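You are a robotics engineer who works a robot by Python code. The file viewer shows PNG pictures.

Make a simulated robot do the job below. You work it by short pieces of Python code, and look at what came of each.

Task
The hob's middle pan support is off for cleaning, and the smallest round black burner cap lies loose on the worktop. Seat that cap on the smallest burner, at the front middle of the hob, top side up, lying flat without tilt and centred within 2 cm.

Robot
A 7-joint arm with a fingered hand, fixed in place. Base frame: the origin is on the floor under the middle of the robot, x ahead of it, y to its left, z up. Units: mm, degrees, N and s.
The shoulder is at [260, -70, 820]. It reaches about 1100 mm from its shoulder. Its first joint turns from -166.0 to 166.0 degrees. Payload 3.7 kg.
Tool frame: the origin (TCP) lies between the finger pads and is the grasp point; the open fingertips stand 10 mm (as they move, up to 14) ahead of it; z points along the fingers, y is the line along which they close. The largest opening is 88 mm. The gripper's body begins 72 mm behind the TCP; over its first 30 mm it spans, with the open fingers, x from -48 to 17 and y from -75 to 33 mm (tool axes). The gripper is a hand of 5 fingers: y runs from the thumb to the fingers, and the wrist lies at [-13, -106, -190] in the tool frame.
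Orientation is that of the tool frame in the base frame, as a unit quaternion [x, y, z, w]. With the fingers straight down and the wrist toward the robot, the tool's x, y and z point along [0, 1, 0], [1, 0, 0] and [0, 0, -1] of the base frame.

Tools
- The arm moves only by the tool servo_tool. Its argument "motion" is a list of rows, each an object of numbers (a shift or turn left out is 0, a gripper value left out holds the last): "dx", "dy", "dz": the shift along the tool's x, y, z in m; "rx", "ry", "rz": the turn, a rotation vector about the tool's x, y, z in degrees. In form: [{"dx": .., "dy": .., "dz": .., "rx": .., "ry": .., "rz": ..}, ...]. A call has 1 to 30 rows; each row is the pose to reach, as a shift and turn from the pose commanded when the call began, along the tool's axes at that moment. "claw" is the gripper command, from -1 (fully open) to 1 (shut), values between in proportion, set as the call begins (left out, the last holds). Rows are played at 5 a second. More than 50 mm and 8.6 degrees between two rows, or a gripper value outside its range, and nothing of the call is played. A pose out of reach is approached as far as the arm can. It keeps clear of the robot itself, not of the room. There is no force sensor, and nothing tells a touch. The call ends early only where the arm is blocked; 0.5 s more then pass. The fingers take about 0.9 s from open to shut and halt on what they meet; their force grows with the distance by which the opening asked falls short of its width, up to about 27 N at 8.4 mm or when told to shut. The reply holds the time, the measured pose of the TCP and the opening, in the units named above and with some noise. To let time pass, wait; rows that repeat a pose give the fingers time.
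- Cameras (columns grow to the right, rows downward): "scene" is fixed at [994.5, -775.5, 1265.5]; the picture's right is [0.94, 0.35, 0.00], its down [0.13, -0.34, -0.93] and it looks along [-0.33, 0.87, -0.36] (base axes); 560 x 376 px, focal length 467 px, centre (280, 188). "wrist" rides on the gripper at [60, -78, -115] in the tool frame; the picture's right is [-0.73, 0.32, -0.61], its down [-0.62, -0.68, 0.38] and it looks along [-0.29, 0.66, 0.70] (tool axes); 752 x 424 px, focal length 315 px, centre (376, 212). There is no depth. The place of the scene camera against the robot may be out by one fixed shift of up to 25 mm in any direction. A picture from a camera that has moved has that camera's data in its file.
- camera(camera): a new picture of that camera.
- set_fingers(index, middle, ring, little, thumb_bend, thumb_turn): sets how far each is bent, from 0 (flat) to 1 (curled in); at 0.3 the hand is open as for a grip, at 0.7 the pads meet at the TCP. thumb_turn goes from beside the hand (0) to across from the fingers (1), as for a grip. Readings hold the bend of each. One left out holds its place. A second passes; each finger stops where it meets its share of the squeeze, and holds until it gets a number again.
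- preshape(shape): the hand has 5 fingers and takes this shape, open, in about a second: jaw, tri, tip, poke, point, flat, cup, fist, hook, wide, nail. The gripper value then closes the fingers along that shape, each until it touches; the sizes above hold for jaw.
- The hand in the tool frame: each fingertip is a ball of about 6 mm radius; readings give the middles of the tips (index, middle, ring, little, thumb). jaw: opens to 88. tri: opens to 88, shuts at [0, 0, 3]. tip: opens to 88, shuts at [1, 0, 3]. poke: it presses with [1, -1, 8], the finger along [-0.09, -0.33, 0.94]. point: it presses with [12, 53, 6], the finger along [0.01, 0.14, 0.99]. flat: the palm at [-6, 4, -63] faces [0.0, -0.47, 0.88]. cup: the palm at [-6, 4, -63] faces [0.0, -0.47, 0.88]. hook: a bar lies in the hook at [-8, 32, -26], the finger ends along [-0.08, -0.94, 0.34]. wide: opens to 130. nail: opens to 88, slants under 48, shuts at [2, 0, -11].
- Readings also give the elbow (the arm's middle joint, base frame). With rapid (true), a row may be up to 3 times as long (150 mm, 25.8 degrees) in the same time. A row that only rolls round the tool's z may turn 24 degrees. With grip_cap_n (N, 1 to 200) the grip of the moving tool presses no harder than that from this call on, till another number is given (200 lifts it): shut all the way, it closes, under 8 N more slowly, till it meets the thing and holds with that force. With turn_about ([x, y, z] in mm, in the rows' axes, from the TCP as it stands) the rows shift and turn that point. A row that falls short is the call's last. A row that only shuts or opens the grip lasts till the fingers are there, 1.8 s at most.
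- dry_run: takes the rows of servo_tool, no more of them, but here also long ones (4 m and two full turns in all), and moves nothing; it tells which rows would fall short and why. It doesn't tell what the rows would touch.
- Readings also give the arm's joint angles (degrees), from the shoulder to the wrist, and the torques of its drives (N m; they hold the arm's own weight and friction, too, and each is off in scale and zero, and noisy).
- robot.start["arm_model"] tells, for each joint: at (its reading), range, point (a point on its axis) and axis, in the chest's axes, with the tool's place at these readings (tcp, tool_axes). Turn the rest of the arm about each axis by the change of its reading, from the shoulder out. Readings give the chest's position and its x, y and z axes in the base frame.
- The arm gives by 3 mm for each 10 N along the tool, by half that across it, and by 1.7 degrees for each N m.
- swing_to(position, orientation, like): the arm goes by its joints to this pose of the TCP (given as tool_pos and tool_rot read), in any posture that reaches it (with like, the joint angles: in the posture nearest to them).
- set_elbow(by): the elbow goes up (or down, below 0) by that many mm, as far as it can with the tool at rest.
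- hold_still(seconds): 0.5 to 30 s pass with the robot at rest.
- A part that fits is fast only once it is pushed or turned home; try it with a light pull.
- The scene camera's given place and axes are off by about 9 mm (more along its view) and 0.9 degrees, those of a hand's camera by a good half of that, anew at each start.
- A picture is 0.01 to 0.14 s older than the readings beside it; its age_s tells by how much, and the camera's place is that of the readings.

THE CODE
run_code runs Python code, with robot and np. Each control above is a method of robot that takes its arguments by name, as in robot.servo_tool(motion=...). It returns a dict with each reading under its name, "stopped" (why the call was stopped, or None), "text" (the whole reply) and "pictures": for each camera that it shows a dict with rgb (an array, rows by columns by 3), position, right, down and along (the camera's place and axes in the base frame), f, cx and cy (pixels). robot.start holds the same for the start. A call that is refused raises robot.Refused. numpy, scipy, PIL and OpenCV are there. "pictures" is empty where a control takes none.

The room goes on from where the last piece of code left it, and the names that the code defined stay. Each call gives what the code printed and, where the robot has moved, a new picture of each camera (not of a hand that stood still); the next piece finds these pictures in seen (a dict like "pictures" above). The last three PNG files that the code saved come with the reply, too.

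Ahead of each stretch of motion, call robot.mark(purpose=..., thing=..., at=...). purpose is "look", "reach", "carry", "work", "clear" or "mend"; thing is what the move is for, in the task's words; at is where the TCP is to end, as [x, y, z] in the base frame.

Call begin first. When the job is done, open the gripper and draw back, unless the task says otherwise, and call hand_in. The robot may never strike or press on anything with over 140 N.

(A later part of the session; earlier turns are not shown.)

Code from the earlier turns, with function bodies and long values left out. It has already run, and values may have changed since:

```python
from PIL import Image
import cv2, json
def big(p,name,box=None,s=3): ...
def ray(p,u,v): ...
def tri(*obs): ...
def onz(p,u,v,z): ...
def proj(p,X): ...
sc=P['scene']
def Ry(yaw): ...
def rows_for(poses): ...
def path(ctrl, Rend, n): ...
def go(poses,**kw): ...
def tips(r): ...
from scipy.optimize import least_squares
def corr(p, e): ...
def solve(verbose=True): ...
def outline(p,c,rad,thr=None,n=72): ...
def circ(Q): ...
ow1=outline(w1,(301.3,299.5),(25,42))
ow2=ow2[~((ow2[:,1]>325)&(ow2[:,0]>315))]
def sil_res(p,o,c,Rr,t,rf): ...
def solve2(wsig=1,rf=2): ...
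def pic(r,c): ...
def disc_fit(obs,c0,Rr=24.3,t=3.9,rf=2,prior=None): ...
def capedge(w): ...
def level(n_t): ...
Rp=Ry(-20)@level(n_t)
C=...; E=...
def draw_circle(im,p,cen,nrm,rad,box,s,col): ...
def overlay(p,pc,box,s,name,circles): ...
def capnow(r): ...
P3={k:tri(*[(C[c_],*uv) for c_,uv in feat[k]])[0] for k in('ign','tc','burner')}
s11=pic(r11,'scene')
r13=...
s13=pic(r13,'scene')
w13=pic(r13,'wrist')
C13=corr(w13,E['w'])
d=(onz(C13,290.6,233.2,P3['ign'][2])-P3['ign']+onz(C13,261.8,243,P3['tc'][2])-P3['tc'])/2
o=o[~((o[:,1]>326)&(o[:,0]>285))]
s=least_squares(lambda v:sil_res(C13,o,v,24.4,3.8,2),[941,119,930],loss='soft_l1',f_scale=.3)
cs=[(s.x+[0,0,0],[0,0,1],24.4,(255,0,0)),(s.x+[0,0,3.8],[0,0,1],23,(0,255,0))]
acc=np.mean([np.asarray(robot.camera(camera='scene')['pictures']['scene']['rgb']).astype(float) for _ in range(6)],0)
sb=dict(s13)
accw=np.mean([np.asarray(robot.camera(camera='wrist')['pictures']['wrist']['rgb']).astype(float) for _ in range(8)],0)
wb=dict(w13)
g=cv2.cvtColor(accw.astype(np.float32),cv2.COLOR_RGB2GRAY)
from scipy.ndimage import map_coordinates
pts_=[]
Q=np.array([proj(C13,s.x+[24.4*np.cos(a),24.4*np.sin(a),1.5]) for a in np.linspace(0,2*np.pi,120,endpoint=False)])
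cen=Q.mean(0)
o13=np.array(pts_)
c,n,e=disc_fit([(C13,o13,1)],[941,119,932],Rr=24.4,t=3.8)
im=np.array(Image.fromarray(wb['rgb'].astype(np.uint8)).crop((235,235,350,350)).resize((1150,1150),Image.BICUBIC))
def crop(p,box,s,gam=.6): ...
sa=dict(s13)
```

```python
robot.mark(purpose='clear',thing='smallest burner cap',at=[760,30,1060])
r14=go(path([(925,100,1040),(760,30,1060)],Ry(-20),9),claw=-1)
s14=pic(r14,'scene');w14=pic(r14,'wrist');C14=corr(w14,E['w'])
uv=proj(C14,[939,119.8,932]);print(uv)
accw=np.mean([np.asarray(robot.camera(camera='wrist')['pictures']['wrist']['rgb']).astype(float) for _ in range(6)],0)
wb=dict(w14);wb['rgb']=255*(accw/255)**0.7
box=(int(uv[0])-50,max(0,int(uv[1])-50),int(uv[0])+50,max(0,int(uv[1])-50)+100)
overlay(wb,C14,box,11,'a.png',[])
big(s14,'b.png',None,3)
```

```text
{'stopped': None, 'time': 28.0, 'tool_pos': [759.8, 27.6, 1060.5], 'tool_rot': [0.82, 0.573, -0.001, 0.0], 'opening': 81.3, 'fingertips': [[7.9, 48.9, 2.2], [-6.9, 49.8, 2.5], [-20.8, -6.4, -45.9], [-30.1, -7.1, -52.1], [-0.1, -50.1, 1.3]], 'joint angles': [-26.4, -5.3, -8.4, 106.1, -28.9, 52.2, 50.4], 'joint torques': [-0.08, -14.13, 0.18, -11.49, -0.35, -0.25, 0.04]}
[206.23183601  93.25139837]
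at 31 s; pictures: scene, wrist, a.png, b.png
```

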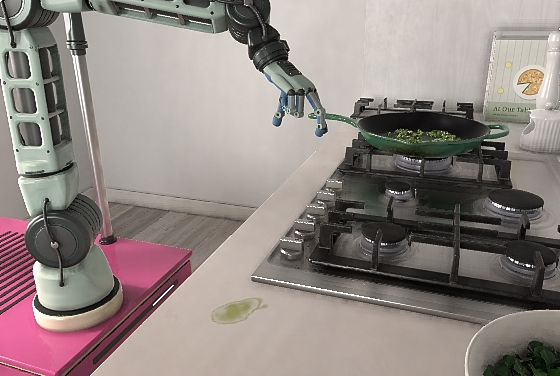

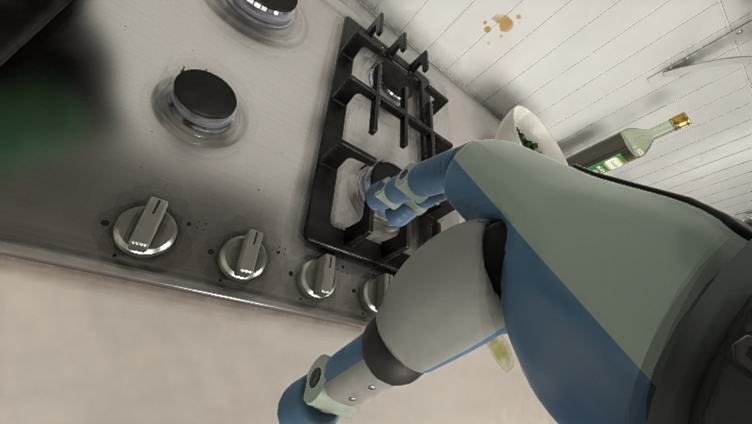

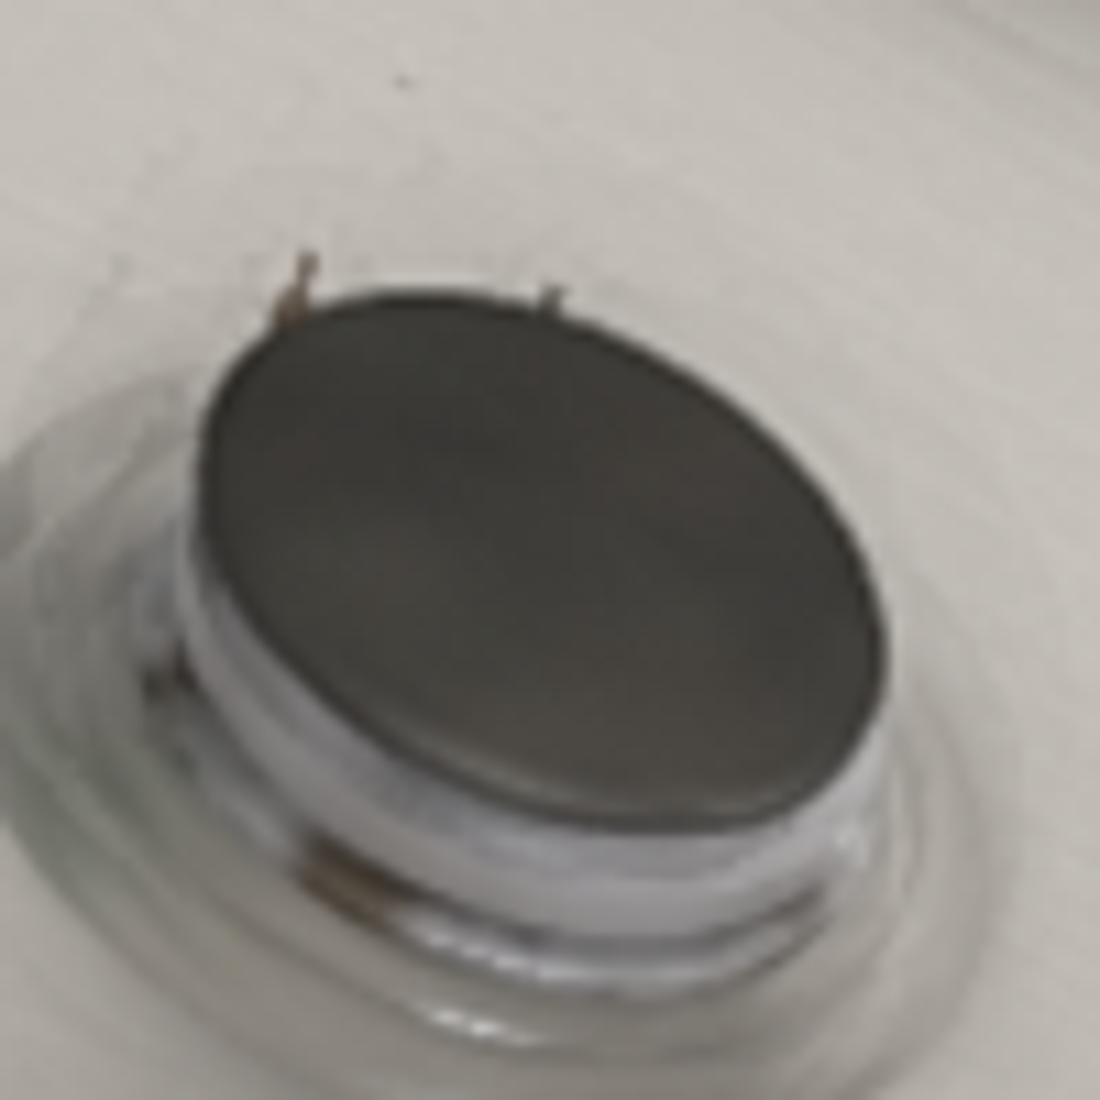

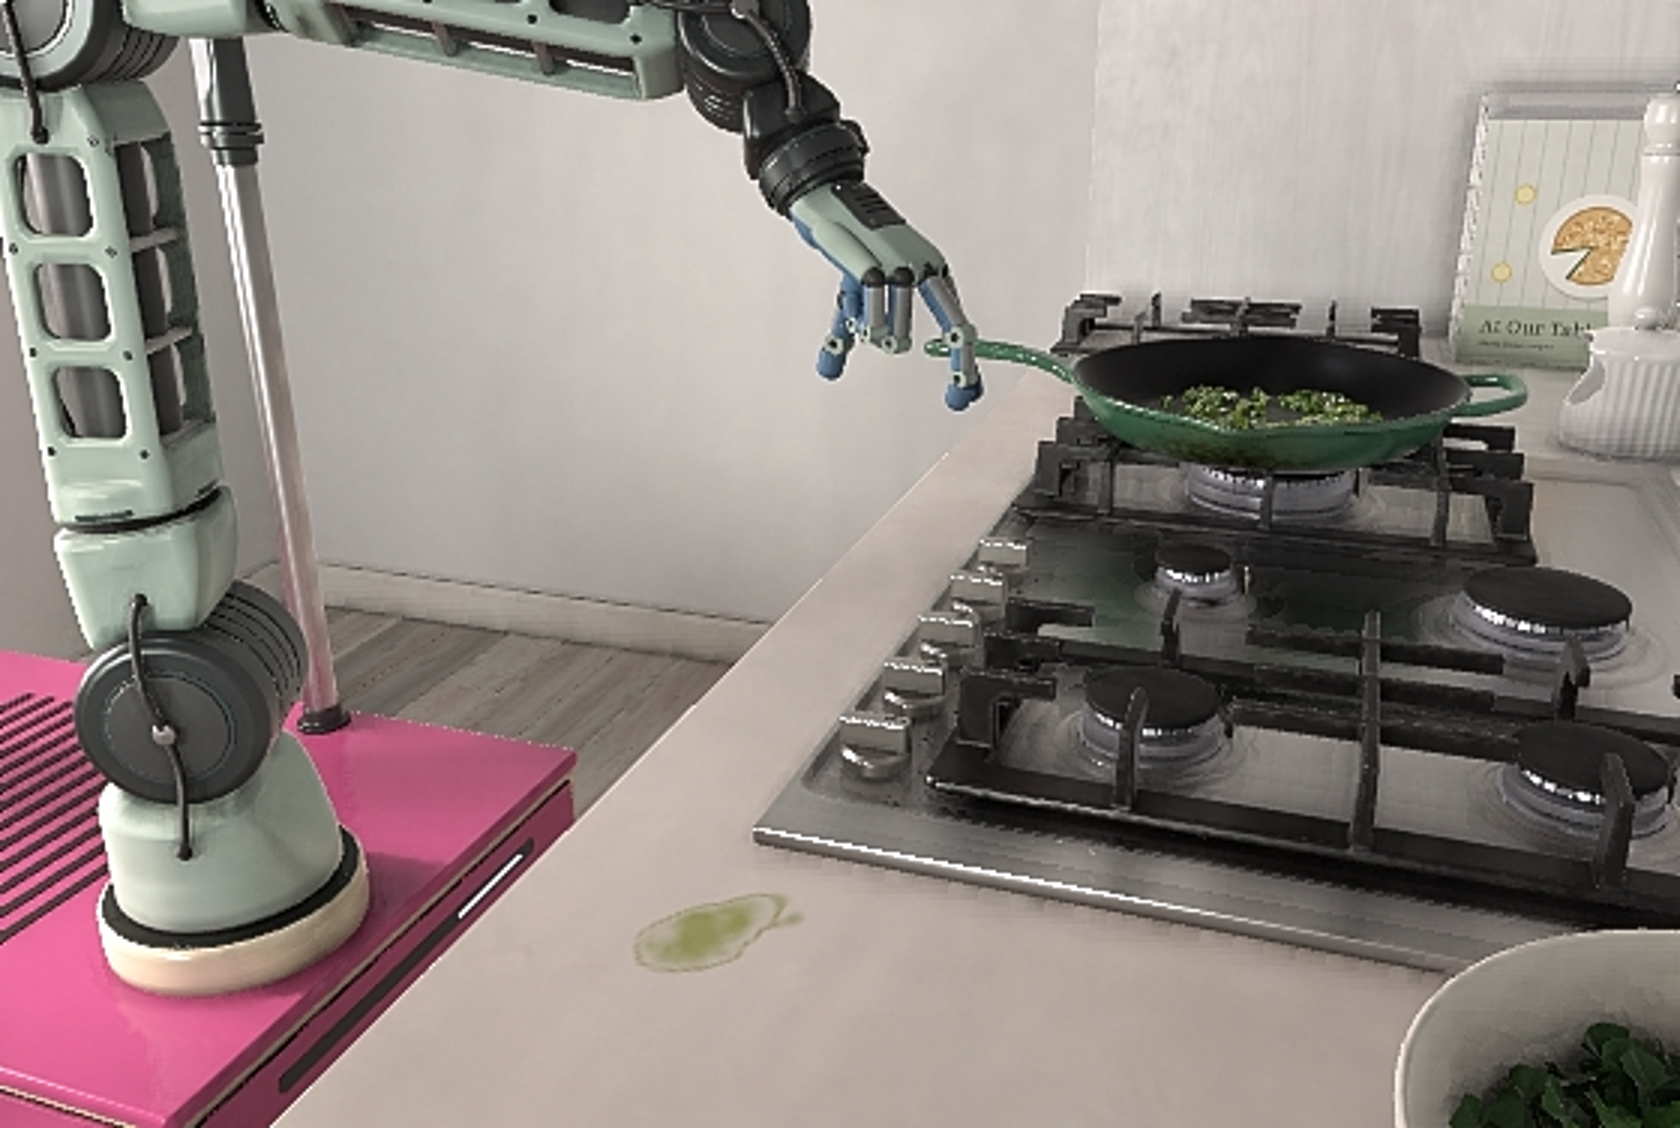

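```python
wa=dict(w14);wa['rgb']=accw
o14=outline(wa,(205.3,94),(19,37),n=120)
c,n,e=disc_fit([(C14,o14,1)],[939,119,932],Rr=24.4,t=3.8);print(c.round(1),n.round(3),np.degrees(np.arccos(n[2])).round(1),e.round(2))
g=cv2.cvtColor(accw.astype(np.float32),cv2.COLOR_RGB2GRAY)
Q=np.array([proj(C14,c+[24.4*np.cos(a),24.4*np.sin(a),0]) for a in np.linspace(0,2*np.pi,120,endpoint=False)]);cen=Q.mean(0);pts_=[]
for q in Q:
    u=(q-cen)/np.linalg.norm(q-cen);t=np.arange(-2.5,3.5,.05)
    I=map_coordinates(g,[q[1]+t*u[1]-.5,q[0]+t*u[0]-.5],order=3);k=np.argmax(np.gradient(I,t));pts_.append(q+t[k]*u)
o14=np.array(pts_)
for t_,rf in((3.8,2),(3.3,1.5),(4.5,2.5)):
    c,n,e=disc_fit([(C14,o14,1)],[939,119,932],Rr=24.4,t=t_,rf=rf);print(t_,c.round(1),n.round(3),np.degrees(np.arccos(n[2])).round(1),e.round(2))
```

```text
[936.3 118.9 934.7] [-0.021 -0.013  1.   ] 1.4 3.88
3.8 [936.2 118.9 935. ] [-0.01  -0.012  1.   ] 0.9 0.45
3.3 [936.2 118.9 934.8] [-0.015 -0.012  1.   ] 1.1 0.45
4.5 [936.4 118.9 935. ] [-0.001 -0.011  1.   ] 0.6 0.45
at 31 s; pictures: none, as the robot has not moved
```

Request:
hand_in()

```text
Handed in.
```

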